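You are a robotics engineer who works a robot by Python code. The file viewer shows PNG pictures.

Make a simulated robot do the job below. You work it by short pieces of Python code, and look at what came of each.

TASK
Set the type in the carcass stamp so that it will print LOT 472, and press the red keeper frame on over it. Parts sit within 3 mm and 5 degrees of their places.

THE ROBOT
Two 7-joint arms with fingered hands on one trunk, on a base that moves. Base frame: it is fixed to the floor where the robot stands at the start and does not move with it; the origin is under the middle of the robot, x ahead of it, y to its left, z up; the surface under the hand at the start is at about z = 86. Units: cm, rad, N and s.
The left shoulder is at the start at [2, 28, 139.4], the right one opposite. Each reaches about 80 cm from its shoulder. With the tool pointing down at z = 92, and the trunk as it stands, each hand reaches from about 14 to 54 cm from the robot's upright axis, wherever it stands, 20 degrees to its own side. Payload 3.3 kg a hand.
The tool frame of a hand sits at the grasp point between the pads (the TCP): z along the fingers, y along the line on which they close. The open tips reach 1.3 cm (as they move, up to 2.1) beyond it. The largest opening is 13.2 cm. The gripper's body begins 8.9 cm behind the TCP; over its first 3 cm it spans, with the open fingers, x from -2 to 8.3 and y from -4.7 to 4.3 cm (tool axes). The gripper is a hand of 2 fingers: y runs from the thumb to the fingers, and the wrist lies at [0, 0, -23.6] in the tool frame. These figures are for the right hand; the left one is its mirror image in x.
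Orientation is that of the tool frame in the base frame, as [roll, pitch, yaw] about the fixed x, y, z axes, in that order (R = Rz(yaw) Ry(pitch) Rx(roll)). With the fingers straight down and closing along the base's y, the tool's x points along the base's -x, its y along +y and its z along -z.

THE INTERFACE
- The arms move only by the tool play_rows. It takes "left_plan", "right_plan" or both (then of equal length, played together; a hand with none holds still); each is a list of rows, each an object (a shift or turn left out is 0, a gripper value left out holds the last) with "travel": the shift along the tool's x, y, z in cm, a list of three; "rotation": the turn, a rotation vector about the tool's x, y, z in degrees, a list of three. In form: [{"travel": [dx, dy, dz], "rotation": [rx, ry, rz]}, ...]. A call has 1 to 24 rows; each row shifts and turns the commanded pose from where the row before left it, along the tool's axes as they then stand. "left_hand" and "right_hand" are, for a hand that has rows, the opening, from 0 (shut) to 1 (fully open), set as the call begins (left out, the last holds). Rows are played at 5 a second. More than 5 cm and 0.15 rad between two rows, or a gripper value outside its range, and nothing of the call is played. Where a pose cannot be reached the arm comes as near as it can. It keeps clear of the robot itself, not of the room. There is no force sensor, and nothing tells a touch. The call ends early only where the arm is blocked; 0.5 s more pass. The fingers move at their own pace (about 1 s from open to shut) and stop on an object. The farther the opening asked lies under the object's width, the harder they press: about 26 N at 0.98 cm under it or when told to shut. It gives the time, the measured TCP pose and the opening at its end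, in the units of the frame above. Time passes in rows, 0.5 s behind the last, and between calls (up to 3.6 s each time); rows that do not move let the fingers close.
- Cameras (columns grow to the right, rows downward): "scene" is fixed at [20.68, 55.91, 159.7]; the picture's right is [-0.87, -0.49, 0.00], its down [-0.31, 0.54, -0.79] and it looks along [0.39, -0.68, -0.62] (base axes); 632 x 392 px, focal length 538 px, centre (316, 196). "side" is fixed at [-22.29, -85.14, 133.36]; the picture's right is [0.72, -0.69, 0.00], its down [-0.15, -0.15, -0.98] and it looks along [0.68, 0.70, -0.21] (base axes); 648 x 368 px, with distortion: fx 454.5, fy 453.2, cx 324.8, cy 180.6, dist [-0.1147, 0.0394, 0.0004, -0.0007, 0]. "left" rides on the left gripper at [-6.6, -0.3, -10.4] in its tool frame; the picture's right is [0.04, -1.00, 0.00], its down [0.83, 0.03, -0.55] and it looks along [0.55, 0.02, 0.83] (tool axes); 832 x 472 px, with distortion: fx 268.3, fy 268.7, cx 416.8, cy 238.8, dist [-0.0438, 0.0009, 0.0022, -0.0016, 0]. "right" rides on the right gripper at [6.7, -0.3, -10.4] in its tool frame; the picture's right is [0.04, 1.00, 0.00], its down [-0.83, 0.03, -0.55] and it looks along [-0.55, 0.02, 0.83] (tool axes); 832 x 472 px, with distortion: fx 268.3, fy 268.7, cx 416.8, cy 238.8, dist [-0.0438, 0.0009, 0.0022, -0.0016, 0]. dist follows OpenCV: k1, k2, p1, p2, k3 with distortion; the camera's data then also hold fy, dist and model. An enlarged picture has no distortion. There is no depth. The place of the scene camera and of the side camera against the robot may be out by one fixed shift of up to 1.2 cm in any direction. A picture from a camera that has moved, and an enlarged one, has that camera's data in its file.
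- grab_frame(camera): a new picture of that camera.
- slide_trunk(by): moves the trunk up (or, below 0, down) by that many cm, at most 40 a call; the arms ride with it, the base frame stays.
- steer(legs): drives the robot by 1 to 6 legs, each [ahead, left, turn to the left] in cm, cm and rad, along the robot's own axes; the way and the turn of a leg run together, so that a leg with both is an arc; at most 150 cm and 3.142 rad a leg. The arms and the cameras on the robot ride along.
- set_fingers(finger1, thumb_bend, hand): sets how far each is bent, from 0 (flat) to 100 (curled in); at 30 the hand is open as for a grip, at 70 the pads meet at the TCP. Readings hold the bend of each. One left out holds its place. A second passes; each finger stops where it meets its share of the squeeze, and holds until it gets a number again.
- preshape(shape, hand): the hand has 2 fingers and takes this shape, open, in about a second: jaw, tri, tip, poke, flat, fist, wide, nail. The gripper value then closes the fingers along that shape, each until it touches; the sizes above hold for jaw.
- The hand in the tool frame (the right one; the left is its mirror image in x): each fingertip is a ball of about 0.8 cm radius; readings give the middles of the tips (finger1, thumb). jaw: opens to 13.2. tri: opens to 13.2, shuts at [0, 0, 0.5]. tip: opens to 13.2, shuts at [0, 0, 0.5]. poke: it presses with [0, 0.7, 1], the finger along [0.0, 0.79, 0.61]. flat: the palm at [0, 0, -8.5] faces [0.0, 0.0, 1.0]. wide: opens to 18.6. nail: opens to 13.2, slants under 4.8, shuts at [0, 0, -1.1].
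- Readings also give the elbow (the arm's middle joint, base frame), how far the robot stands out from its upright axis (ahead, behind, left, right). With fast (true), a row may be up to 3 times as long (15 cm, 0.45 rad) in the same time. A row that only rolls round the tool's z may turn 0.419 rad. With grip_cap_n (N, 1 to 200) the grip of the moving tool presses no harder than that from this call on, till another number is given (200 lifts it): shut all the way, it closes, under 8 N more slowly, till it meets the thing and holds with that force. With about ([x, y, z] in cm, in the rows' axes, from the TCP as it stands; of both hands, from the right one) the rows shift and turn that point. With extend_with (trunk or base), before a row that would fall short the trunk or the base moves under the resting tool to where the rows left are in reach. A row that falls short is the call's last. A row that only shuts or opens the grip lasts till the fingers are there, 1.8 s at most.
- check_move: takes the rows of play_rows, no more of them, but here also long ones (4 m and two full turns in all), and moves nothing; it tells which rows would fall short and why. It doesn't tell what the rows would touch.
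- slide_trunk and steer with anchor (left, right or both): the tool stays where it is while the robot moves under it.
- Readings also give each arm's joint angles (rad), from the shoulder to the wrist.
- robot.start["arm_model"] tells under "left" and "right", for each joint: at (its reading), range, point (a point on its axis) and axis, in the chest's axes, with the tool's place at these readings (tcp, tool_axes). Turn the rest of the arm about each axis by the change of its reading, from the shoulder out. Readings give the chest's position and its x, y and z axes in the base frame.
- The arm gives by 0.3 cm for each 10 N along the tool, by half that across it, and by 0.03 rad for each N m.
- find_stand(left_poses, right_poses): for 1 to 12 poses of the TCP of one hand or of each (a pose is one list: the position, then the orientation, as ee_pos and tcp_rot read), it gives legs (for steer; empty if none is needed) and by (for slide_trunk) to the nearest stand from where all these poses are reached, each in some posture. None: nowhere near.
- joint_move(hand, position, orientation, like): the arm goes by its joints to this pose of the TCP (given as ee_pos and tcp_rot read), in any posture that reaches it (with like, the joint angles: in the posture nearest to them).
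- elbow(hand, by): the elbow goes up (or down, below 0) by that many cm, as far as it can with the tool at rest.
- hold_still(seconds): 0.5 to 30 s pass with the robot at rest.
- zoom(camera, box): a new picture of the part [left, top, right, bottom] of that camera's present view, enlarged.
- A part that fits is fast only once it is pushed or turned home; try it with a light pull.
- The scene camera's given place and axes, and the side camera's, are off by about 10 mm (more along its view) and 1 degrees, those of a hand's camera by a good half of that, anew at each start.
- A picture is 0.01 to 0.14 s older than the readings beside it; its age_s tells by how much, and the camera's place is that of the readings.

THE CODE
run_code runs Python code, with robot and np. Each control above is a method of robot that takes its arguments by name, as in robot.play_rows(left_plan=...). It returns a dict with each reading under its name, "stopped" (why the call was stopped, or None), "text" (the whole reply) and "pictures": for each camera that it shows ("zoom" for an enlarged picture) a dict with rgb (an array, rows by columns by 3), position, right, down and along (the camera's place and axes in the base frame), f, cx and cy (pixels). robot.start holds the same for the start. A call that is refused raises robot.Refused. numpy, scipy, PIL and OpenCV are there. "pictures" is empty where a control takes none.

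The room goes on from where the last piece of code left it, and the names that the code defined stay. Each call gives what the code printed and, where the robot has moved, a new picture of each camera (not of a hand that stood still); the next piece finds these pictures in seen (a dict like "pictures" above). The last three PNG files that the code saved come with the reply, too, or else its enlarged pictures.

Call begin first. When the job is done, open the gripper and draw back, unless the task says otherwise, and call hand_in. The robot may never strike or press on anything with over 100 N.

Request:
begin()

```text
The code runs in /workdir/runs/start0.
t: 0.0
left_ee_pos: [38.85, 13.34, 128.15]
left_tcp_rot: [3.141, 0.0, 3.141]
left_finger_gap: 13.19
left_shape: jaw
left_bend: [30.0, 30.0]
left_fingertips: [[-0.01, 7.55, 0.5], [0.01, -7.46, 0.53]]
left_joint angles: [2.402, 0.127, -2.082, 1.585, -1.183, 0.812, -1.738]
left_elbow: [22.54, 29.03, 160.0]
right_ee_pos: [39.36, -11.43, 119.54]
right_tcp_rot: [-3.141, -0.001, -3.141]
right_finger_gap: 13.18
right_shape: jaw
right_bend: [30.0, 30.0]
right_fingertips: [[-0.05, 7.37, 0.47], [0.03, -7.38, 0.51]]
right_joint angles: [2.119, 0.122, -1.963, 1.604, -1.234, 0.529, 1.464]
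right_elbow: [27.69, -29.11, 153.83]
trunk travel left (down, up): [-67.5, 8.6]
robot x, y, heading: [-0.06, -0.18, -0.0]
stands out: [47.9, 28.0, 35.8, 35.2]
chest position: [0.61, 0.08, 139.22]
chest axes: [[1.0, 0.0, -0.005], [0.0, 1.0, 0.0], [0.005, 0.0, 1.0]]
at 0 s; pictures: scene, right, left, side
```

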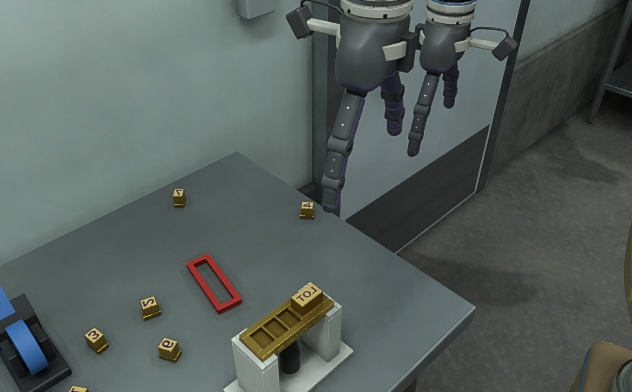

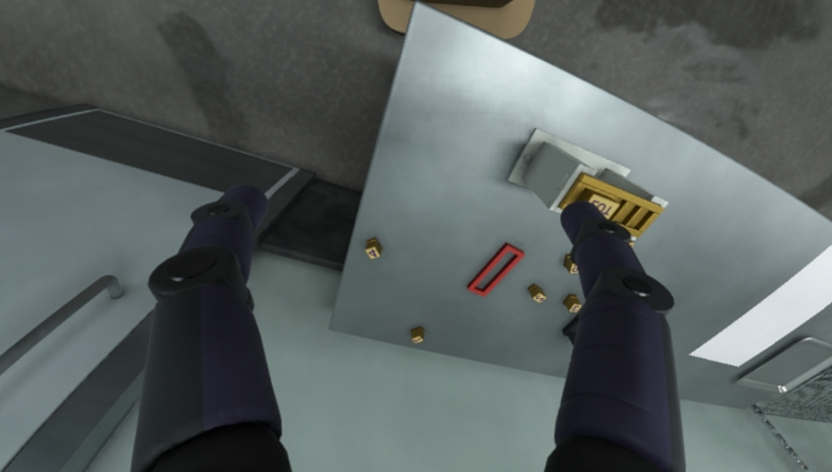

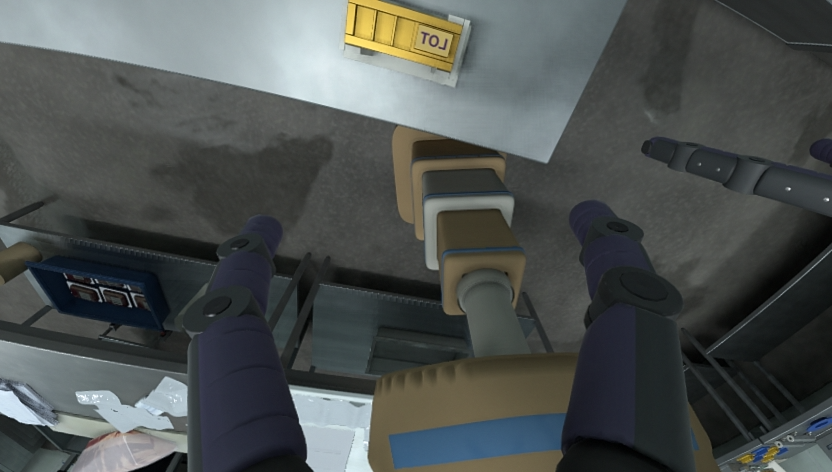

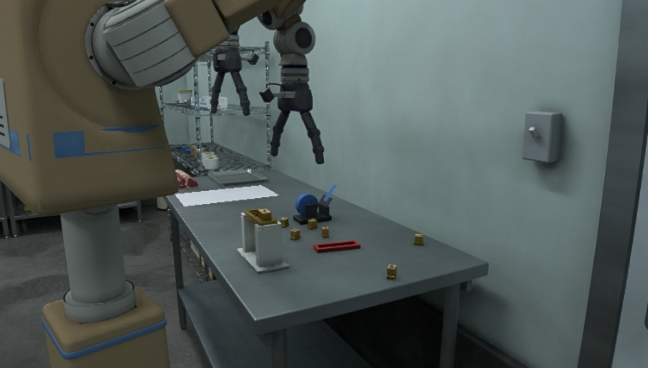

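```python
import numpy as np, cv2
from PIL import Image
def save(p,name):
    Image.fromarray(p['rgb']).save(name)
print(robot.start.keys())
for k,v in robot.start['pictures'].items():
    print(k,{a:b for a,b in v.items() if a!='rgb'})
print(robot.start['arm_model'])
r=robot.zoom(camera='scene',box=[210,270,370,392]); save(r['pictures']['zoom'],'a.png'); print(r['text'])
r=robot.zoom(camera='scene',box=[50,270,210,392]); save(r['pictures']['zoom'],'b.png')
r=robot.zoom(camera='scene',box=[160,175,330,320]); save(r['pictures']['zoom'],'c.png')
```

```text
dict_keys(['stopped', 'text', 't', 'left_ee_pos', 'left_tcp_rot', 'left_finger_gap', 'left_shape', 'left_bend', 'left_fingertips', 'left_joint angles', 'left_elbow', 'right_ee_pos', 'right_tcp_rot', 'right_finger_gap', 'right_shape', 'right_bend', 'right_fingertips', 'right_joint angles', 'right_elbow', 'trunk travel left (down, up)', 'robot x, y, heading', 'stands out', 'chest position', 'chest axes', 'pictures', 'arm_model'])
scene {'position': array([ 20.68,  55.91, 159.7 ]), 'right': array([-0.8689, -0.495 ,  0.    ]), 'down': array([-0.3053,  0.5358, -0.7872]), 'along': array([ 0.3897, -0.684 , -0.6167]), 'f': 538.5, 'cx': 316.0, 'cy': 196.0, 'age_s': 0.076}
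right {'position': array([ 32.58, -11.69, 129.92]), 'right': array([-0.0416,  0.9992, -0.0017]), 'down': array([0.8325, 0.0356, 0.5529]), 'along': array([ 0.5525,  0.0216, -0.8332]), 'f': 268.3, 'cx': 416.8, 'cy': 238.8, 'fy': 268.7, 'dist': array([-0.0438,  0.0009,  0.0022, -0.0016,  0.    ]), 'model': 'radial', 'age_s': 0.032}
left {'position': array([ 45.46,  13.07, 138.34]), 'right': array([-3.890e-02, -9.993e-01, -6.000e-04]), 'down': array([-0.833 ,  0.0321,  0.5523]), 'along': array([-0.5519,  0.0221, -0.8336]), 'f': 268.3, 'cx': 416.8, 'cy': 238.8, 'fy': 268.7, 'dist': array([-0.0438,  0.0009,  0.0022, -0.0016,  0.    ]), 'model': 'radial', 'age_s': 0.039}
side {'position': array([-22.29, -85.14, 133.36]), 'right': array([ 0.7196, -0.6944,  0.    ]), 'down': array([-0.1467, -0.152 , -0.9774]), 'along': array([ 0.6787,  0.7034, -0.2112]), 'f': 454.5, 'cx': 324.8, 'cy': 180.6, 'fy': 453.2, 'dist': array([-0.1147,  0.0394,  0.0004, -0.0007,  0.    ]), 'model': 'radial', 'age_s': 0.05}
{'left': {'at': [2.40087, 0.12758, -2.082, 1.58511, -1.18298, 0.81158, -1.7387], 'range': [[-1.15192, 2.96706], [-0.40143, 2.56563], [-2.56563, 2.56563], [0.03491, 2.51327], [-1.46608, 1.46608], [-2.00713, 2.00713], [-3.00197, 3.00197]], 'point': [[1.46, 21.41, 0.1], [1.46, 28.02, 0.1], [7.28, 29.13, 6.51], [22.11, 29.27, 20.79], [32.47, 12.43, 17.77], [37.57, 13.29, 12.94], [37.62, 13.29, 7.44]], 'axis': [[0.0, -1.0, 0.0], [-0.7406, 0.0, 0.672], [-0.6665, -0.1272, -0.7346], [0.6041, 0.4852, -0.6322], [-0.6727, -0.1148, -0.7309], [-0.167, 0.986, -0.0011], [-0.0081, -0.0003, 1.0]], 'slides': [False, False, False, False, False, False, False], 'tcp': [37.76, 13.3, -10.7], 'tool_axes': [[-1.0, 0.0, -0.0081], [0.0, 1.0, 0.0003], [0.0081, 0.0003, -1.0]]}, 'right': {'at': [2.11935, 0.12182, -1.96367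, 1.60431, -1.23342, 0.52901, 1.46503], 'range': [[-1.15192, 2.96706], [-0.40143, 2.56563], [-2.56563, 2.56563], [0.03491, 2.51327], [-1.46608, 1.46608], [-2.00713, 2.00713], [-3.00197, 3.00197]], 'point': [[1.46, -21.42, 0.1], [1.46, -28.03, 0.09], [8.84, -29.09, 4.64], [26.91, -28.97, 14.5], [34.63, -11.0, 10.32], [38.23, -11.38, 4.24], [38.28, -11.39, -1.26]], 'axis': [[0.0, -1.0, 0.0], [0.5247, 0.0, -0.8513], [0.845, -0.1216, 0.5208], [-0.4451, 0.38, 0.8109], [0.8544, -0.0909, 0.5116], [0.1056, 0.9944, 0.0002], [0.0079, -0.0006, -1.0]], 'slides': [False, False, False, False, False, False, False], 'tcp': [38.42, -11.4, -19.39], 'tool_axes': [[-1.0, 0.0001, -0.0079], [0.0001, 1.0, -0.0006], [0.0079, -0.0006, -1.0]]}}
3.21 times; it has an f, cx and cy of its own
at 0 s; pictures: a.png, b.png, c.png
```

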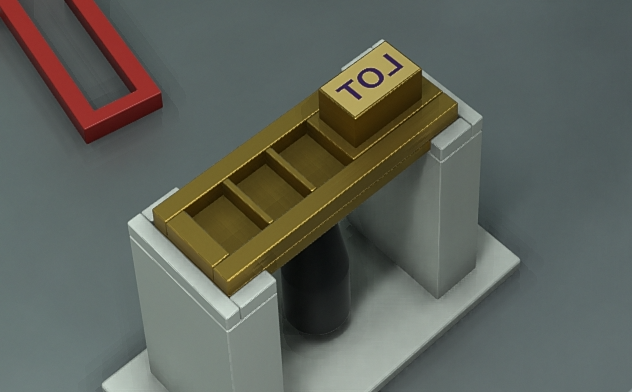

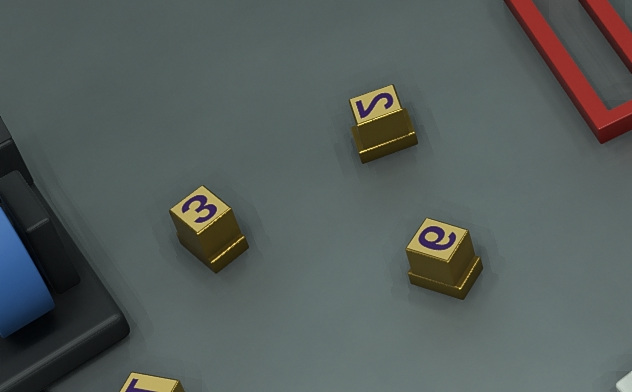

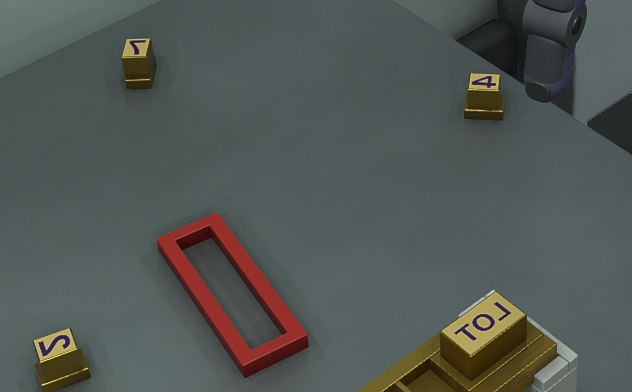

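```python
def ray(p,u,v):
    f=p['f']; fy=p.get('fy',f)
    if p.get('dist') is not None:
        K=np.array([[f,0,p['cx']],[0,fy,p['cy']],[0,0,1.]])
        x,y=cv2.undistortPoints(np.array([[[u,v]]],float),K,np.array(p['dist'],float))[0,0]
    else:
        x,y=(u-p['cx'])/f,(v-p['cy'])/fy
    d=x*np.array(p['right'])+y*np.array(p['down'])+np.array(p['along'])
    return np.array(p['position'],float),d/np.linalg.norm(d)
def onz(p,u,v,z):
    o,d=ray(p,u,v); return o+d*(z-o[2])/d[2]
def proj(p,X):
    X=np.atleast_2d(np.array(X,float))-p['position']
    c=np.stack([X@p['right'],X@p['down'],X@p['along']],1)
    f=p['f']; fy=p.get('fy',f)
    K=np.array([[f,0,p['cx']],[0,fy,p['cy']],[0,0,1.]])
    d=np.array(p['dist'],float) if p.get('dist') is not None else np.zeros(5)
    return cv2.projectPoints(c,np.zeros(3),np.zeros(3),K,d)[0][:,0]
def tri(obs):
    A=np.zeros((3,3));b=np.zeros(3)
    for p,u,v in obs:
        o,d=ray(p,u,v);M=np.eye(3)-np.outer(d,d);A+=M;b+=M@o
    X=np.linalg.solve(A,b)
    return X,[float(np.linalg.norm(np.cross(X-ray(p,u,v)[0],ray(p,u,v)[1]))) for p,u,v in obs]
S0=robot.start['pictures']
np.set_printoptions(precision=2,suppress=True)
for n,(u,v),(u2,v2) in [('7',(179,192),(418,335)),('4',(307,206),(373,250)),('2',(149,304),(537,294))]:
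    print(n,onz(S0['scene'],u,v,88.5),onz(S0['right'],u2,v2,88.5),tri([(S0['scene'],u,v),(S0['right'],u2,v2)]))
print(tri([(S0['scene'],307,294),(S0['left'],434,41),(S0['right'],601,208)]))
Z={}
ims=[]
for n,(u,v) in dict(a=(179,197),b=(307,210),c=(150,307),d=(169,349),e=(96,340),f=(78,372)).items():
    r=robot.zoom(camera='scene',box=[u-30,v-20,u+30,v+20]); Z[n]=r['pictures']['zoom']; ims.append(Z[n]['rgb']); print(ims[-1].shape)
Image.fromarray(np.vstack([np.hstack(ims[:2]),np.hstack(ims[2:4]),np.hstack(ims[4:])])).save('a.png')
r=robot.zoom(camera='left',box=[330,0,490,100]); save(r['pictures']['zoom'],'b.png'); Z['L']=r['pictures']['zoom']
r=robot.zoom(camera='side',box=[230,190,350,280]); save(r['pictures']['zoom'],'c.png'); Z['S']=r['pictures']['zoom']
```

```text
7 [92.13 -9.6  88.5 ] [88.15 -9.14 88.5 ] (array([91.33, -9.28, 87.63]), [1.2255786740276677, 1.2255786740276715])
4 [ 65.63 -19.18  88.5 ] [ 62.96 -18.85  88.5 ] (array([ 64.84, -19.2 ,  87.74]), [1.0774697067106842, 1.0774697067106989])
2 [75.64 17.02 88.5 ] [73.24 16.07 88.5 ] (array([75.29, 16.94, 87.59]), [0.8394749794665923, 0.8394749794666136])
(array([ 47.2 ,  11.34, 101.02]), [0.3631992382930387, 0.6610454891001719, 0.9755465653955372])
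(392, 632, 3)
(392, 632, 3)
(392, 632, 3)
(392, 632, 3)
(392, 632, 3)
(392, 632, 3)
at 0 s; pictures: a.png, b.png, c.png
```

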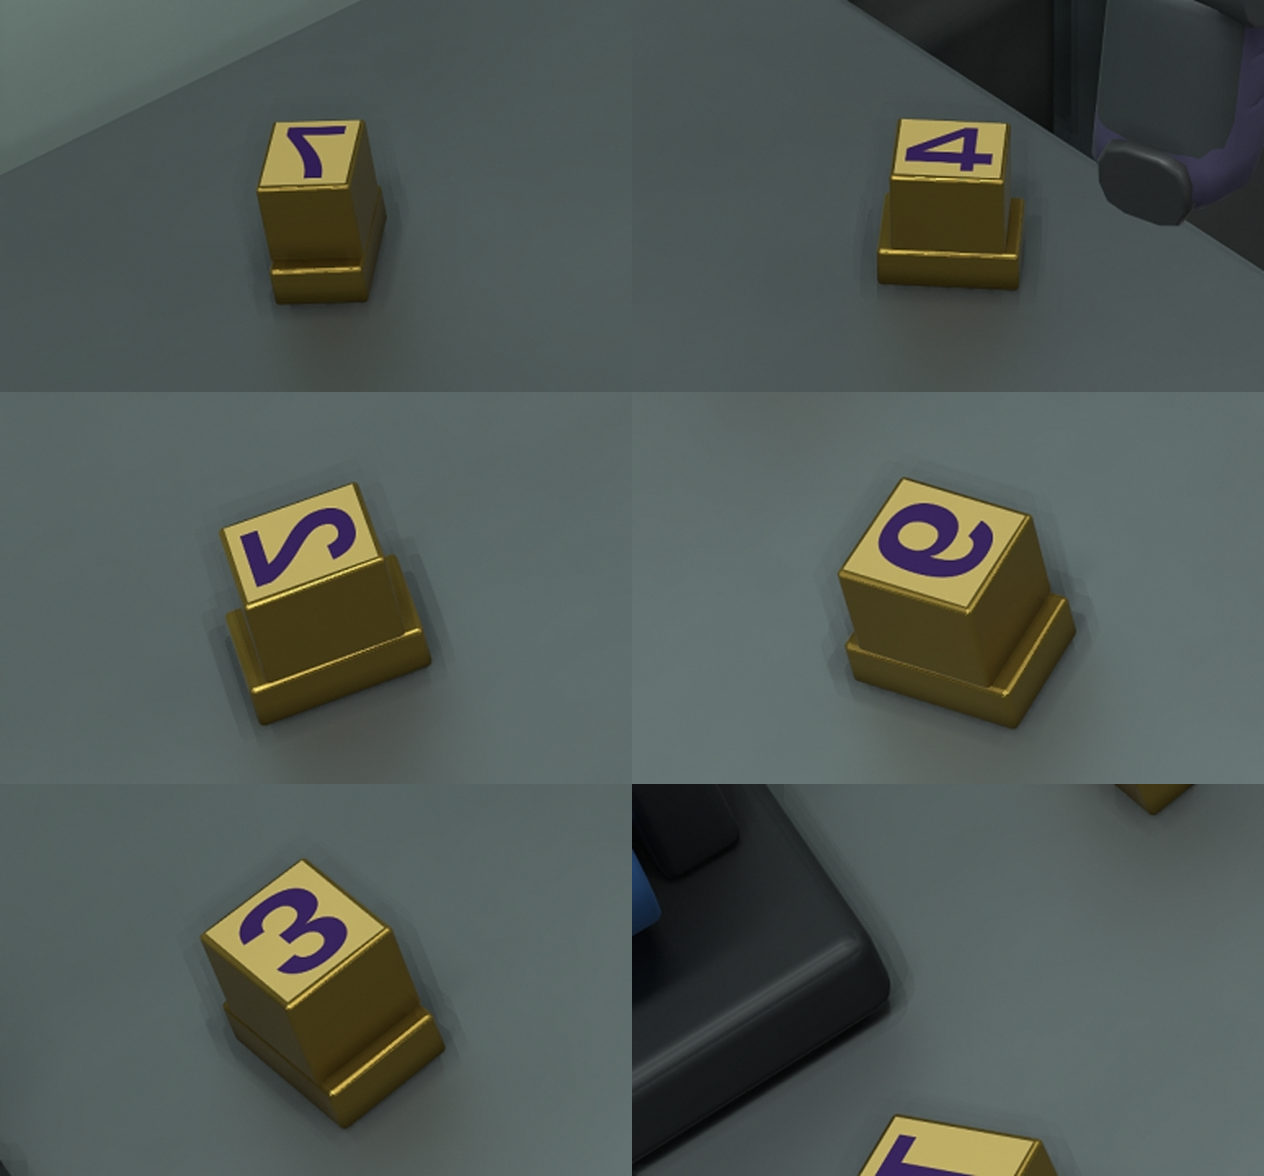

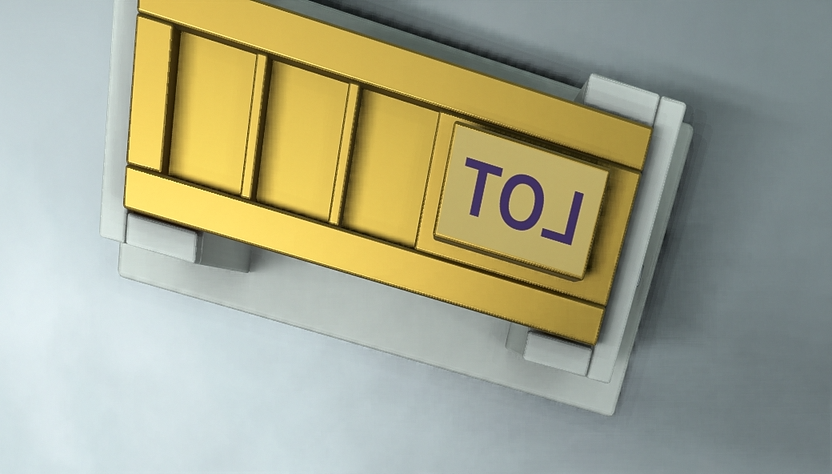

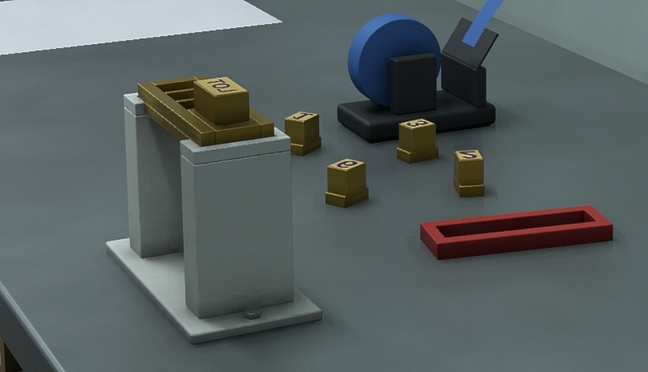

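```python
sc=S0['scene']
print('table corners scene',onz(sc,237,152,86),onz(sc,475,307,86),onz(sc,0,265,86),onz(sc,392,388,86))
print('left',onz(S0['left'],548,162,86),onz(S0['left'],0,42,86),onz(S0['left'],627,0,86))
print('right',onz(S0['right'],415,3,86),onz(S0['right'],331,329,86),onz(S0['right'],830,222,86),onz(S0['right'],750,408,86))
print('side',onz(S0['side'],254,320,86),onz(S0['side'],488,262,86))
print('corner',tri([(sc,475,307),(S0['left'],548,162),(S0['right'],415,3),(S0['side'],254,320)]))
print('corner2',tri([(sc,237,152),(S0['right'],331,329),(S0['side'],488,262)]))
for u,v in [(186,265),(209,255),(242,299),(220,310)]: print('frame',onz(sc,u,v,87))
for n,(u,v) in dict(a=(179,192),b=(307,206),c=(150,304),d=(169,345),e=(96,335),f=(78,389)).items(): print(n,onz(sc,u,v,88.5))
for pos in [[91,-9,88],[65,-19,88],[75,17,88],[47,15,101],[73,3,87]]:
  for h in ['left_poses','right_poses']:
    try:
        r=robot.find_stand(**{h:[pos+[3.141,0,3.141]]}); print(pos,h,r['text'])
    except Exception as e: print(e)
```

```text
table corners scene [ 93.01 -31.5   86.  ] [ 27.32 -12.18  86.  ] [109.06  22.54  86.  ] [33.67  9.69 86.  ]
left [ 28.19 -12.45  86.  ] [55.82 86.16 86.  ] [ 53.9  -19.84  86.  ]
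right [ 25.7  -12.23  86.  ] [ 90.16 -31.26  86.  ] [53.06 78.49 86.  ] [137.03 127.63  86.  ]
side [ 25.42 -14.84  86.  ] [ 88.85 -33.96  86.  ]
corner (array([ 26.87, -12.79,  84.93]), [0.6023052978863515, 0.9595250389660888, 1.4331627502117976, 0.29200169186579855])
corner2 (array([ 93.18, -32.19,  84.49]), [0.9671868542488438, 0.6349730016275356, 0.3491121945850145])
frame [77.45  5.67 87.  ]
frame [75.38  1.41 87.  ]
frame [63.39  7.26 87.  ]
frame [65.22 11.15 87.  ]
a [92.13 -9.6  88.5 ]
b [ 65.63 -19.18  88.5 ]
c [75.49 16.94 88.5 ]
d [66.96 21.73 88.5 ]
e [78.5  26.08 88.5 ]
f [73.3  34.27 88.5 ]
[91, -9, 88] left_poses legs: [[45.0, -45.0, 0.0]]
by: -20.0
[91, -9, 88] right_poses legs: [[37.5, -45.0, 0.0], [0.0, 0.0, 1.571]]
by: -20.0
[65, -19, 88] left_poses legs: [[30.0, -45.0, 0.0]]
by: 0.0
[65, -19, 88] right_poses legs: [[7.5, 7.5, 0.0], [0.0, 0.0, 0.524]]
by: -10.0
[75, 17, 88] left_poses legs: [[7.5, 7.5, 0.0], [0.0, 0.0, -1.047]]
by: -20.0
[75, 17, 88] right_poses legs: [[22.5, 37.5, 0.0], [0.0, 0.0, 0.262]]
by: -20.0
[47, 15, 101] left_poses legs: [[0.0, 0.0, -0.262]]
by: 0.0
[47, 15, 101] right_poses legs: [[7.5, 22.5, 0.0]]
by: 0.0
[73, 3, 87] left_poses legs: [[7.5, 7.5, 0.0], [0.0, 0.0, -1.047]]
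by: -20.0
[73, 3, 87] right_poses legs: [[7.5, 7.5, 0.0], [0.0, 0.0, 1.047]]
by: -10.0
at 0 s; pictures: scene, side
```

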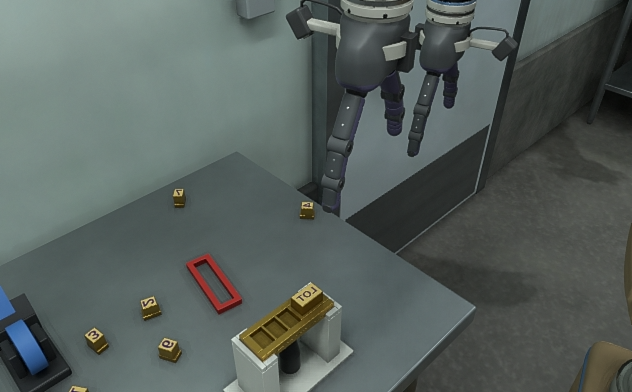

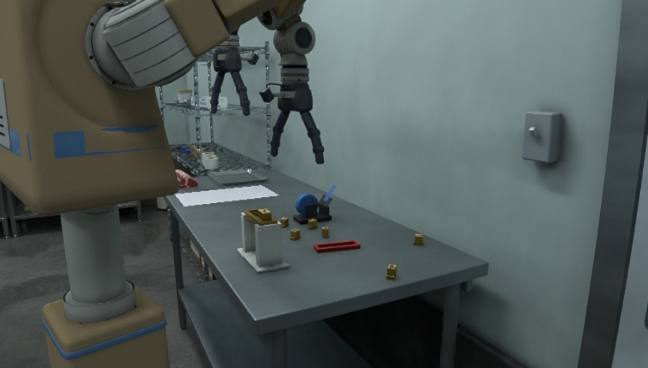

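```python
from scipy.spatial.transform import Rotation as Ro
from scipy.optimize import least_squares
AM=robot.start['arm_model']
def fk(h,q,full=False):
    m=AM[h];R=np.eye(3);t=np.zeros(3);pts=[]
    for i in range(7):
        p=np.array(m['point'][i]);ax=np.array(m['axis'][i]);ax=ax/np.linalg.norm(ax)
        pts.append(R@p+t)
        Ri=Ro.from_rotvec(ax*(q[i]-m['at'][i])).as_matrix()
        t=t+R@(p-Ri@p);R=R@Ri
    P=R@np.array(m['tcp'])+t;Rt=R@np.array(m['tool_axes']).T
    return (P,Rt,pts) if full else (P,Rt)
def ik(h,P,R,q0):
    rg=np.array(AM[h]['range'])
    def f(q):
        p,r=fk(h,q)
        return np.r_[p-P,20*Ro.from_matrix(r@R.T).as_rotvec(),0.05*(q-q0)]
    s=least_squares(f,np.clip(q0,rg[:,0]+.06,rg[:,1]-.06),bounds=(rg[:,0]+.05,rg[:,1]-.05),max_nfev=60)
    return s.x,np.linalg.norm(s.fun[:6])
def Rdown(yang):
    y=np.array([np.cos(yang),np.sin(yang),0]);z=np.array([0,0,-1.]);return np.stack([np.cross(y,z),y,z],1)
def ang(v): return np.degrees(np.arctan2(v[1],v[0]))
# glyph up directions
def gl(p,a,b): 
    A=onz(p,*a,88.6);B=onz(p,*b,88.6);return ang(B-A),np.linalg.norm(B-A)
print('7',gl(Z['a'],(259,186),(275,122)),gl(Z['a'],(349,183),(361,121)),gl(Z['a'],(259,186),(349,183)))
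print('4',gl(Z['b'],(1002-632,180),(893-632,176)),gl(Z['b'],(893-632,176),(901-632,120)))
print('2',gl(Z['c'],(248,604-392),(381,558-392)),gl(Z['c'],(248,604-392),(222,529-392)))
C=np.array([27,-12.5]);th=np.radians(-16);av=np.array([np.cos(th),np.sin(th)]);lv=np.array([-np.sin(th),np.cos(th)])
def T2B(a,l): return C+a*av+l*lv
def B2T(p): return np.array([(p[:2]-C)@av,(p[:2]-C)@lv])
targets={'7':([91,-9.3,88],-55),'4':([65,-19.2,88],28),'2':([75,17,88],-130),'st':([48,15,101],-16),'sth':([48,15,108],-16)}
for (a,l,hd,dz) in [(20,-31,0,-20),(25,-31,0,-20),(28,-31,0,-15)]:
    xy=T2B(a,l);H=th+np.radians(hd);Rc=Ro.from_euler('z',H).as_matrix();pc=np.array([xy[0],xy[1],139.2+dz])+Rc@[0.6,0,0]
    print('stand',a,l,hd,dz,xy)
    for n,(P,up) in targets.items():
        Pl=Rc.T@(np.array(P)-pc);R=Rc.T@Rdown(np.radians(up+180))
        best=None
        for q7 in [-2.5,-1,1,2.5]:
            q0=np.array(AM['left']['at']);q0[6]=q7
            q,e=ik('left',Pl,R,q0)
            if best is None or e<best[1]-0.01: best=(q,e)
        print(n,Pl,best[0],round(best[1],2),fk('left',best[0],True)[2][3])
```

```text
7 (np.float64(-57.20176837622839), np.float64(2.3064839762544738)) (np.float64(-55.976694778210515), np.float64(2.2397077903313374)) (np.float64(-147.2011505472926), np.float64(1.9483859098872598))
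4 (np.float64(26.361882875602884), np.float64(2.320162355588588)) (np.float64(-64.28785085903775), np.float64(1.9054957532019636))
2 (np.float64(-123.83684332155343), np.float64(2.2957387593866625)) (np.float64(-32.68815673808906), np.float64(1.8954958177626207))
stand 20 -31 0 -20 [ 37.68 -47.81]
7 [ 40.04  51.72 -31.2 ] [ 1.96  0.9  -2.42  1.26 -1.13  0.39 -1.91] 0.0 [20.31 49.69  5.68]
4 [ 17.77  35.03 -31.2 ] [ 2.21  1.1  -2.52  2.46 -1.13  0.04  0.41] 3.27 [14.54 53.24  7.11]
2 [ 17.41  72.59 -31.2 ] [-0.12  1.74 -0.34  1.02 -1.26  0.38  2.22] 0.01 [ 4.56 56.89  3.66]
st [ -7.99  63.22 -18.2 ] [ 0.92  2.52 -1.33  1.68 -1.42  0.51 -2.32] 1.78 [-15.71  47.31  13.85]
sth [ -7.99  63.22 -11.2 ] [ 2.34  0.72 -2.52  2.46 -1.42  0.74 -0.28] 33.56 [19.57 45.99 14.42]
stand 25 -31 0 -20 [ 42.49 -49.19]
7 [ 35.04  51.72 -31.2 ] [ 2.11  1.08 -2.48  1.54 -1.16  0.26 -1.85] 0.0 [15.76 52.81  6.17]
4 [ 12.77  35.03 -31.2 ] [ 2.21  1.29 -2.52  2.46 -1.23  0.09  0.26] 5.98 [10.51 55.57  4.01]
2 [ 12.41  72.59 -31.2 ] [ 1.09  1.75 -1.32  1.08 -1.42  0.18  2.08] 0.0 [-0.47 57.16  1.91]
st [-12.99  63.22 -18.2 ] [ 0.89  2.52 -1.47  1.47 -1.42  0.6  -2.57] 2.76 [-15.52  47.37  14.  ]
sth [-12.99  63.22 -11.2 ] [ 0.58  2.52 -1.51  1.25 -1.42  0.96 -2.8 ] 3.4 [-10.42  47.38  18.55]
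stand 28 -31 0 -15 [ 45.37 -50.02]
7 [ 32.04  51.72 -36.2 ] [ 2.02  1.16 -2.5   1.63 -1.05  0.14 -1.82] 0.0 [14.25 54.07  3.79]
4 [  9.77  35.03 -36.2 ] [ 1.9   1.41 -2.52  2.46 -1.1  -0.23  0.12] 5.57 [ 8.09 56.52 -0.03]
2 [  9.41  72.59 -36.2 ] [-0.98  2.08 -1.15  1.3   0.68  0.5  -2.95] 0.0 [12.04 54.67  5.91]
st [-15.99  63.22 -23.2 ] [ 0.35  2.52 -2.16  1.8   0.02  0.64 -2.02] 0.0 [-7.7 47.  20.4]
sth [-15.99  63.22 -16.2 ] [ 0.81  2.52 -1.57  1.3  -1.42  0.75 -2.78] 3.1 [-14.42  47.38  15.23]
at 0 s; pictures: none, as the robot has not moved
```

```python
import time
def ikpos(h,P,q0,m=0.15):
    rg=np.array(AM[h]['range'])
    def f(q6):
        q=np.r_[q6,q0[6]];p,r=fk(h,q)
        return np.r_[p-P,20*(r[:,2]-[0,0,-1]),0.02*(q6-q0[:6])]
    s=least_squares(f,np.clip(q0[:6],rg[:6,0]+m+.01,rg[:6,1]-m-.01),bounds=(rg[:6,0]+m,rg[:6,1]-m),max_nfev=25)
    q=np.r_[s.x,0];r=fk(h,q)[1]
    return q,np.linalg.norm(s.fun[:6]),ang(r[:,1])
t0=time.time()
q0=np.array(AM['right']['at'])
for z in [-22,-36]:
    print('z',z,' y:',list(range(20,-81,-10)))
    for x in range(50,9,-10):
        row=[]
        for y in range(20,-81,-10):
            if np.hypot(x,y+28)>55: row.append('    .');continue
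            q,e,ya=ikpos('right',np.array([x,y,z]),q0)
            row.append('%5d'%ya if e<0.3 else '    x')
        print(x,''.join(row))
print(time.time()-t0)
```

```text
z -22  y: [20, 10, 0, -10, -20, -30, -40, -50, -60, -70, -80]
50     .    .    .    x  138  126  109    x    .    .    .
40     .    .    x  171  164  149  131    x    x    .    .
30     .    x -164 -164 -172  168  145    x    x    x    .
20     x    x -138 -138    x    x    x    x    x    x    .
10     x    x    x    x    x    x    x    x   88   64   60
z -36  y: [20, 10, 0, -10, -20, -30, -40, -50, -60, -70, -80]
50     .    .    .    x  132  122  104    x    .    .    .
40     .    .    x  170  162  148  130  110   85    .    .
30     .    x -167 -167 -178  163  141  116   93   70    .
20     x    x    x -142    x    x    x  116   89   63    .
10     x    x    x    x    x    x    x  107   82   58   54
5.078984975814819
at 0 s; pictures: none, as the robot has not moved
```

```python
ST={'r':robot.start}
def upd(r):
    if 'left_ee_pos' in r: ST['r']=r
    if r.get('stopped'): print('STOPPED',r['stopped'])
    return r
def pose(h,r=None):
    r=r or ST['r']
    return np.array(r[h+'_ee_pos'],float),Ro.from_euler('xyz',r[h+'_tcp_rot']).as_matrix()
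def mkrows(P0,R0,P1,R1,step=3.0,rstep=7.0,n=None):
    rv=Ro.from_matrix(R0.T@R1).as_rotvec()
    if n is None: n=max(1,int(np.ceil(max(np.linalg.norm(P1-P0)/step,np.degrees(np.linalg.norm(rv))/rstep))))
    rows=[];R=R0.copy();d=(P1-P0)/n
    for i in range(n):
        rows.append({'travel':[float(x) for x in R.T@d],'rotation':[float(x) for x in np.degrees(rv/n)]})
        R=R@Ro.from_rotvec(rv/n).as_matrix()
    return rows
def play(h,rows,**k):
    for i in range(0,len(rows),24):
        r=upd(robot.play_rows(**{h+'_plan':rows[i:i+24]},**k))
        if r.get('stopped'): break
    return r
def goto(h,P,R=None,step=3.0,rstep=7.0,v=True,**k):
    P0,R0=pose(h);R=R0 if R is None else R;P=np.array(P,float)
    r=play(h,mkrows(P0,R0,P,R,step,rstep),**k)
    P1,R1=pose(h)
    if v: print(h,'at',P1,'err',P1-P,'rot err',np.degrees(Ro.from_matrix(R1@R.T).as_rotvec()),'gap',r[h+'_finger_gap'],'q',np.array(r[h+'_joint angles']))
    return r
def check(h,P,R):
    P0,R0=pose(h);return robot.check_move(**{h+'_plan':mkrows(P0,R0,np.array(P,float),R,n=12)})['text']
def drive_to(x,y,hd):
    X,Y,H=ST['r']['robot x, y, heading']
    legs=[]
    if abs(hd-H)>0.01: legs.append([0,0,float(hd-H)]); H=hd
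    d=np.array([x-X,y-Y]);c,s=np.cos(H),np.sin(H)
    legs.append([float(c*d[0]+s*d[1]),float(-s*d[0]+c*d[1]),0])
    r=upd(robot.steer(legs=legs));print('base',r['robot x, y, heading'],B2T(np.array(r['robot x, y, heading'])));return r
r=drive_to(*T2B(-31,12),th); print(r['text'])
r=robot.grab_frame(camera='left'); print(r.keys()); print(r['text'])
```

```text
base [0.53, 7.9, -0.281] [-31.07  12.31]
t: 2.7
left_ee_pos: [41.57, 9.75, 128.11]
left_tcp_rot: [3.141, -0.002, 2.859]
left_finger_gap: 13.19
left_shape: jaw
left_bend: [30.0, 30.0]
left_fingertips: [[-0.01, 7.55, 0.5], [0.01, -7.46, 0.53]]
left_joint angles: [2.4, 0.127, -2.082, 1.585, -1.183, 0.813, -1.74]
left_elbow: [30.55, 29.56, 160.09]
right_ee_pos: [35.34, -14.14, 119.43]
right_tcp_rot: [-3.139, -0.002, 2.859]
right_finger_gap: 13.18
right_shape: jaw
right_bend: [30.0, 30.0]
right_fingertips: [[-0.05, 7.37, 0.47], [0.03, -7.38, 0.51]]
right_joint angles: [2.119, 0.12, -1.965, 1.602, -1.234, 0.531, 1.463]
right_elbow: [19.1, -27.72, 153.72]
trunk travel left (down, up): [-67.5, 8.6]
robot x, y, heading: [0.53, 7.9, -0.281]
stands out: [47.9, 28.0, 35.8, 35.1]
chest position: [1.22, 7.56, 139.28]
chest axes: [[0.9602, -0.2791, -0.0051], [0.2791, 0.9602, 0.0], [0.0049, -0.0014, 1.0]]
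dict_keys(['stopped', 'text', 'taken', 'pictures'])
taken
at 3 s; pictures: scene, right, left, side
```

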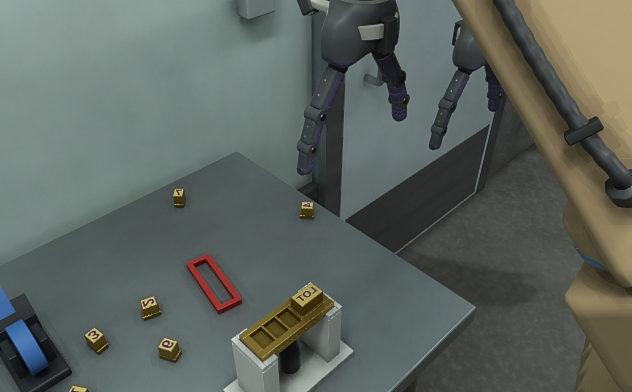

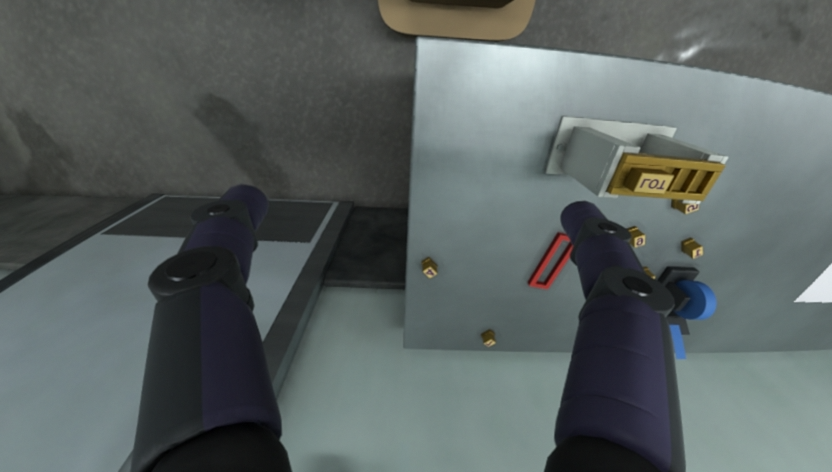

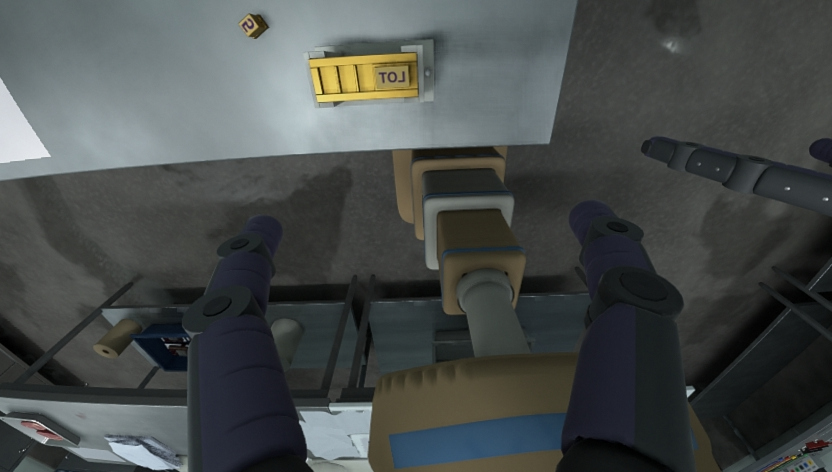

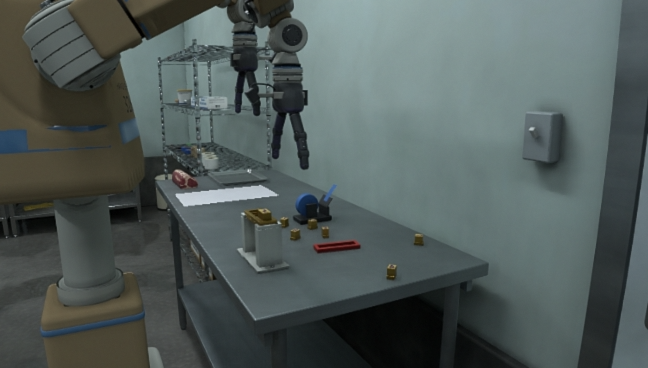

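```python
def chest():
    r=ST['r'];return np.array(r['chest position']),np.array(r['chest axes']).T
def c2w(x,y,z):
    X,Y,H=ST['r']['robot x, y, heading'];c,s=np.cos(H),np.sin(H)
    return np.array([X+c*x-s*y,Y+s*x+c*y,z])
print(check('right',c2w(32,-22,119),pose('right')[1]))
goto('right',c2w(32,-22,119))
upd(robot.slide_trunk(by=-6))
Rp=Rdown(np.radians(164))
print(check('left',[47.5,15,112],Rp))
goto('left',[47.5,15,112],Rp)
```

```text
every row is in reach
right fingertips at the last pose, as now bent (base frame): [[27.0, -15.0, 118.6], [22.8, -29.2, 118.6]]
right at [ 24.8  -22.21 119.1 ] err [-0.37 -0.1   0.1 ] rot err [ 0.06 -0.02 -0.  ] gap 13.18 q [ 2.24  0.54 -1.98  2.19 -1.21  0.43  1.61]
every row is in reach
left fingertips at the last pose, as now bent (base frame): [[40.1, 17.1, 111.5], [54.4, 13.1, 111.5]]
left at [ 47.42  15.17 111.97] err [-0.08  0.17 -0.03] rot err [-0.17  0.01  0.  ] gap 13.19 q [ 2.1   0.32 -2.07  1.58 -1.24  0.49 -0.35]
at 10 s; pictures: scene, right, left, side
```

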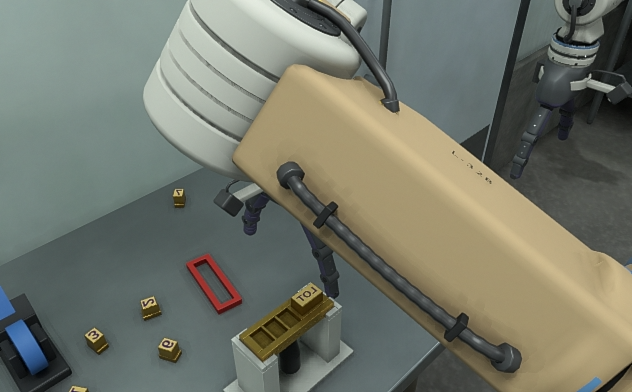

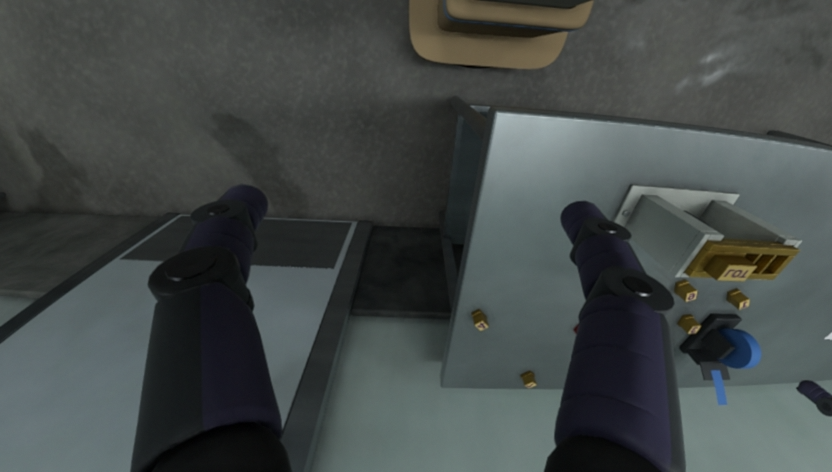

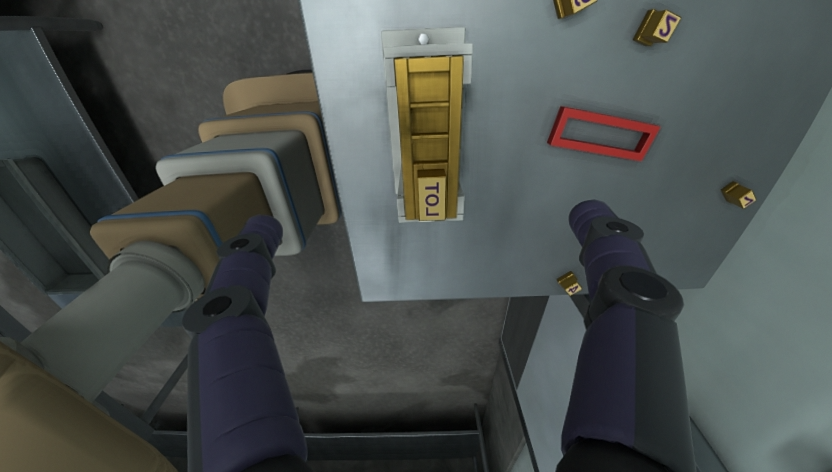

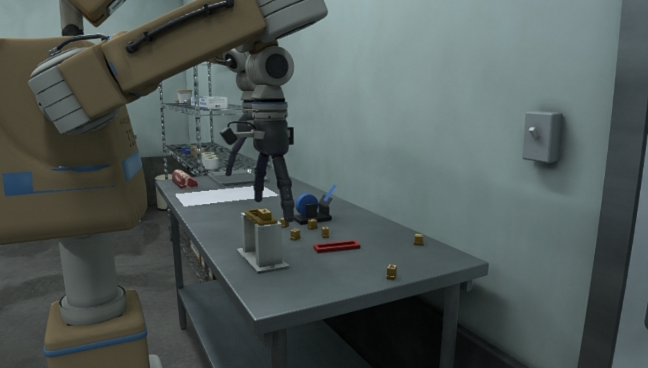

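```python
def zoomat(cam,X,hw=70,hh=None):
    g=robot.grab_frame(camera=cam)['pictures'][cam]
    u,v=proj(g,X)[0];H,W=g['rgb'].shape[:2];hh=hh or hw*H/W
    u=np.clip(u,hw,W-hw);v=np.clip(v,hh,H-hh)
    z=robot.zoom(camera=cam,box=[int(u-hw),int(v-hh),int(u+hw),int(v+hh)])['pictures']['zoom']
    z['full']=g;z['cam']=cam
    if cam in('left','right'): z['tool']=pose(cam)
    return z
z=zoomat('left',[47.5,15,99.5],170);save(z,'a.png')
print({k:v for k,v in z.items() if k not in('rgb','full')});print({k:v for k,v in z['full'].items() if k not in('rgb','full')})
z2=zoomat('left',[47.,11.5,101],70);save(z2,'b.png')
print({k:v for k,v in z2.items() if k not in('rgb','full')})
z3=zoomat('scene',[47.5,15,99.5],70);save(z3,'c.png')
```

```text
{'position': array([ 49.44,  21.45, 122.08]), 'right': array([ 0.95, -0.31,  0.  ]), 'down': array([-0.26, -0.79,  0.56]), 'along': array([-0.17, -0.53, -0.83]), 'f': 628.3, 'cx': 410.8, 'cy': 442.2, 'age_s': 0.026, 'cam': 'left', 'tool': (array([ 47.42,  15.17, 111.97]), array([[-0.28, -0.96, -0.  ],
       [-0.96,  0.28, -0.  ],
       [ 0.  , -0.  , -1.  ]]))}
{'position': array([ 49.44,  21.45, 122.08]), 'right': array([ 0.95, -0.31,  0.  ]), 'down': array([-0.26, -0.79,  0.56]), 'along': array([-0.17, -0.53, -0.83]), 'f': 268.3, 'cx': 416.8, 'cy': 238.8, 'fy': 268.7, 'dist': array([-0.04,  0.  ,  0.  , -0.  ,  0.  ]), 'model': 'radial', 'age_s': 0.026}
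{'position': array([ 49.44,  21.45, 122.08]), 'right': array([ 0.95, -0.31,  0.  ]), 'down': array([-0.26, -0.79,  0.56]), 'along': array([-0.17, -0.53, -0.83]), 'f': 1581.4, 'cx': 366.1, 'cy': 464.9, 'age_s': 0.026, 'cam': 'left', 'tool': (array([ 47.42,  15.17, 111.97]), array([[-0.28, -0.96, -0.  ],
       [-0.96,  0.28, -0.  ],
       [ 0.  , -0.  , -1.  ]]))}
at 10 s; pictures: a.png, b.png, c.png
```

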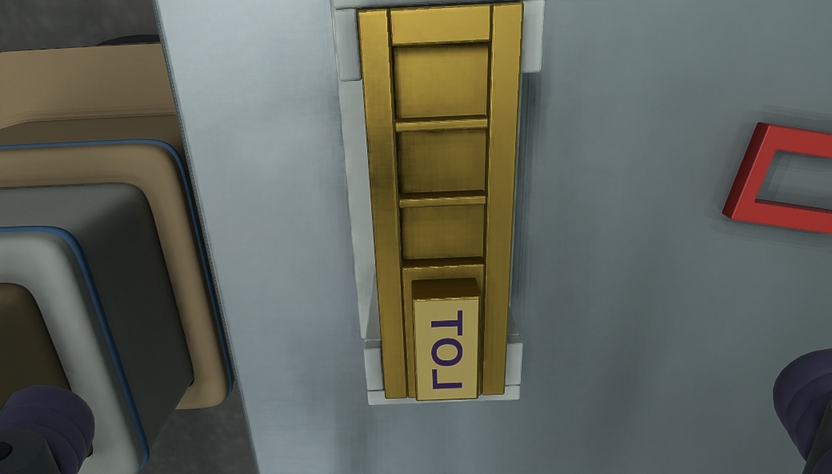

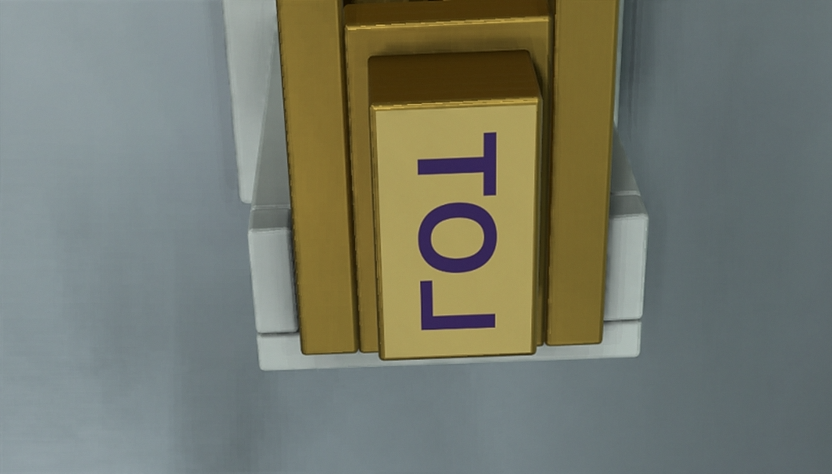

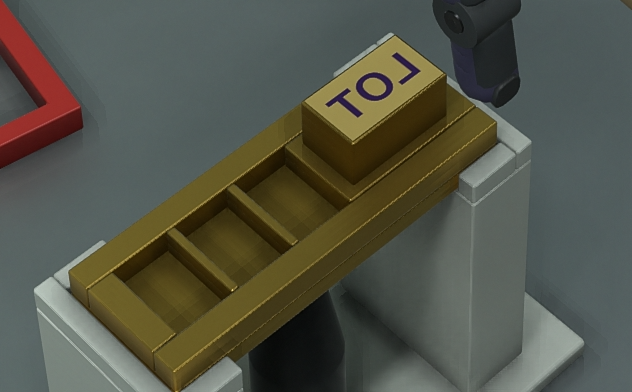

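```python
from scipy import ndimage as ndi
def rect(p,X,half=(3,3),s=80,e1=(0,-1,0),e2=(-1,0,0)):
    e1=np.array(e1,float);e2=np.array(e2,float)
    a=(np.arange(int(2*half[0]*s))+.5)/s-half[0];b=(np.arange(int(2*half[1]*s))+.5)/s-half[1]
    A,B=np.meshgrid(a,b);W=np.array(X,float)+A[...,None]*e1+B[...,None]*e2
    Xc=W.reshape(-1,3)-p['position'];zc=Xc@p['along']
    if p.get('dist') is None:
        uv=np.stack([Xc@p['right']/zc*p['f']+p['cx'],Xc@p['down']/zc*p['f']+p['cy']],1)
    else: uv=proj(p,W.reshape(-1,3))
    uv=(uv-0.5).reshape(A.shape+(2,)).astype(np.float32)
    return cv2.remap(p['rgb'],uv[...,0],uv[...,1],cv2.INTER_LINEAR),W
def glyphs(p,X,half=3.0):
    im,W=rect(p,X,(half,half),60);f=im.astype(float)
    pur=(f[...,2]>f[...,1]*1.25+3)&(f[...,0]>f[...,1]*0.95)
    lab,n=ndi.label(pur);out=[]
    for i in range(1,n+1):
        m=lab==i;A=m.sum()/3600
        if A<0.15 or A>1.6: continue
        ring=ndi.binary_dilation(m,iterations=7)&~ndi.binary_dilation(m,iterations=4)&~ndi.binary_dilation(pur,iterations=3)
        c=np.median(f[ring],0)
        if not(c[0]>c[2]*1.15 and c[0]>90): continue
        if (f[ring][:,0]>f[ring][:,2]*1.08).mean()<0.97: continue
        out.append((W[m].mean(0),A))
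    return out
FE={'LOT':[46.9,11.8,101.0],'2':[75,17,88.],'9':[66.5,21.7,88],'3':[78,26,88],'4':[65,-19.2,88],'7':[91,-9.3,88]}
VIEWS=[]
def survey(h='left',fe=FE):
    g=robot.grab_frame(camera=h)['pictures'][h];V={'full':g,'tool':pose(h),'z':{},'base':ST['r']['robot x, y, heading']}
    for n,X in fe.items():
        zc=(np.array(X)-g['position'])@g['along']
        if zc<5: continue
        u,v=proj(g,X)[0]
        if not(25<u<807 and 25<v<447): continue
        hw=max(70,268*4.6/zc);hh=hw*472/832
        u=np.clip(u,hw,832-hw);v=np.clip(v,hh,472-hh)
        V['z'][n]=robot.zoom(camera=h,box=[int(u-hw),int(v-hh),int(u+hw),int(v+hh)])['pictures']['zoom']
    VIEWS.append(V)
    print({n:[np.round(c[0][:2],2).tolist() for c in glyphs(z,fe[n])] for n,z in V['z'].items()})
    return V
def Rt(yaw,tx=0,ty=0): return Rdown(np.radians(yaw))@Ro.from_euler('xy',[tx,ty],degrees=True).as_matrix()
survey()
for P,R in [([47,13,107.5],Rt(164)),([48,20,108],Rt(164)),([47,13,109],Rt(205)),([47,13,109],Rt(254))]:
    goto('left',P,R);survey()
```

```text
{'LOT': [[48.02, 12.45], [47.56, 11.41], [47.07, 10.21]], '2': [[76.04, 17.16]], '4': [[65.55, -19.36]], '7': [[92.17, -9.24]]}
left at [ 46.84  12.81 107.48] err [-0.16 -0.19 -0.02] rot err [-0.16  0.08 -0.05] gap 13.19 q [ 2.    0.25 -2.1   1.55 -1.16  0.41 -0.28]
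{'LOT': [[48.04, 12.54], [47.58, 11.48], [47.08, 10.29]], '4': [], '7': [[92.52, -9.22]]}
left at [ 48.13  20.14 108.22] err [0.13 0.14 0.22] rot err [ 0.27 -0.11  0.  ] gap 13.19 q [ 2.05  0.45 -2.15  1.67 -1.18  0.38 -0.4 ]
{'LOT': [[48.16, 12.27], [47.69, 11.22], [47.19, 10.02]], '2': [[76.47, 16.9]], '9': [[67.58, 21.89]], '4': [], '7': [[92.73, -9.76]]}
left at [ 46.79  12.92 108.94] err [-0.21 -0.08 -0.06] rot err [ 0.32 -0.14  0.37] gap 13.19 q [ 2.    0.26 -2.05  1.54 -1.23  0.42  0.41]
{'LOT': [[47.87, 12.66], [47.41, 11.6], [46.92, 10.4]], '2': [[76.12, 17.42]], '9': [[67.27, 22.38]], '3': [[78.95, 26.91]], '4': [[65.68, -19.42]], '7': []}
left at [ 47.04  13.04 109.09] err [0.04 0.04 0.09] rot err [-0.13  0.28 -0.1 ] gap 13.19 q [ 2.    0.26 -2.05  1.53 -1.23  0.43  1.24]
{'LOT': [[47.37, 12.65], [46.91, 11.59], [46.42, 10.4]], '2': [[75.69, 17.41]], '9': [[66.86, 22.39]], '3': [[78.54, 26.88]], '4': [], '7': [[92.08, -9.25]]}
at 16 s; pictures: scene, left, side, 069_zoom.png, 070_zoom.png, 071_zoom.png
```

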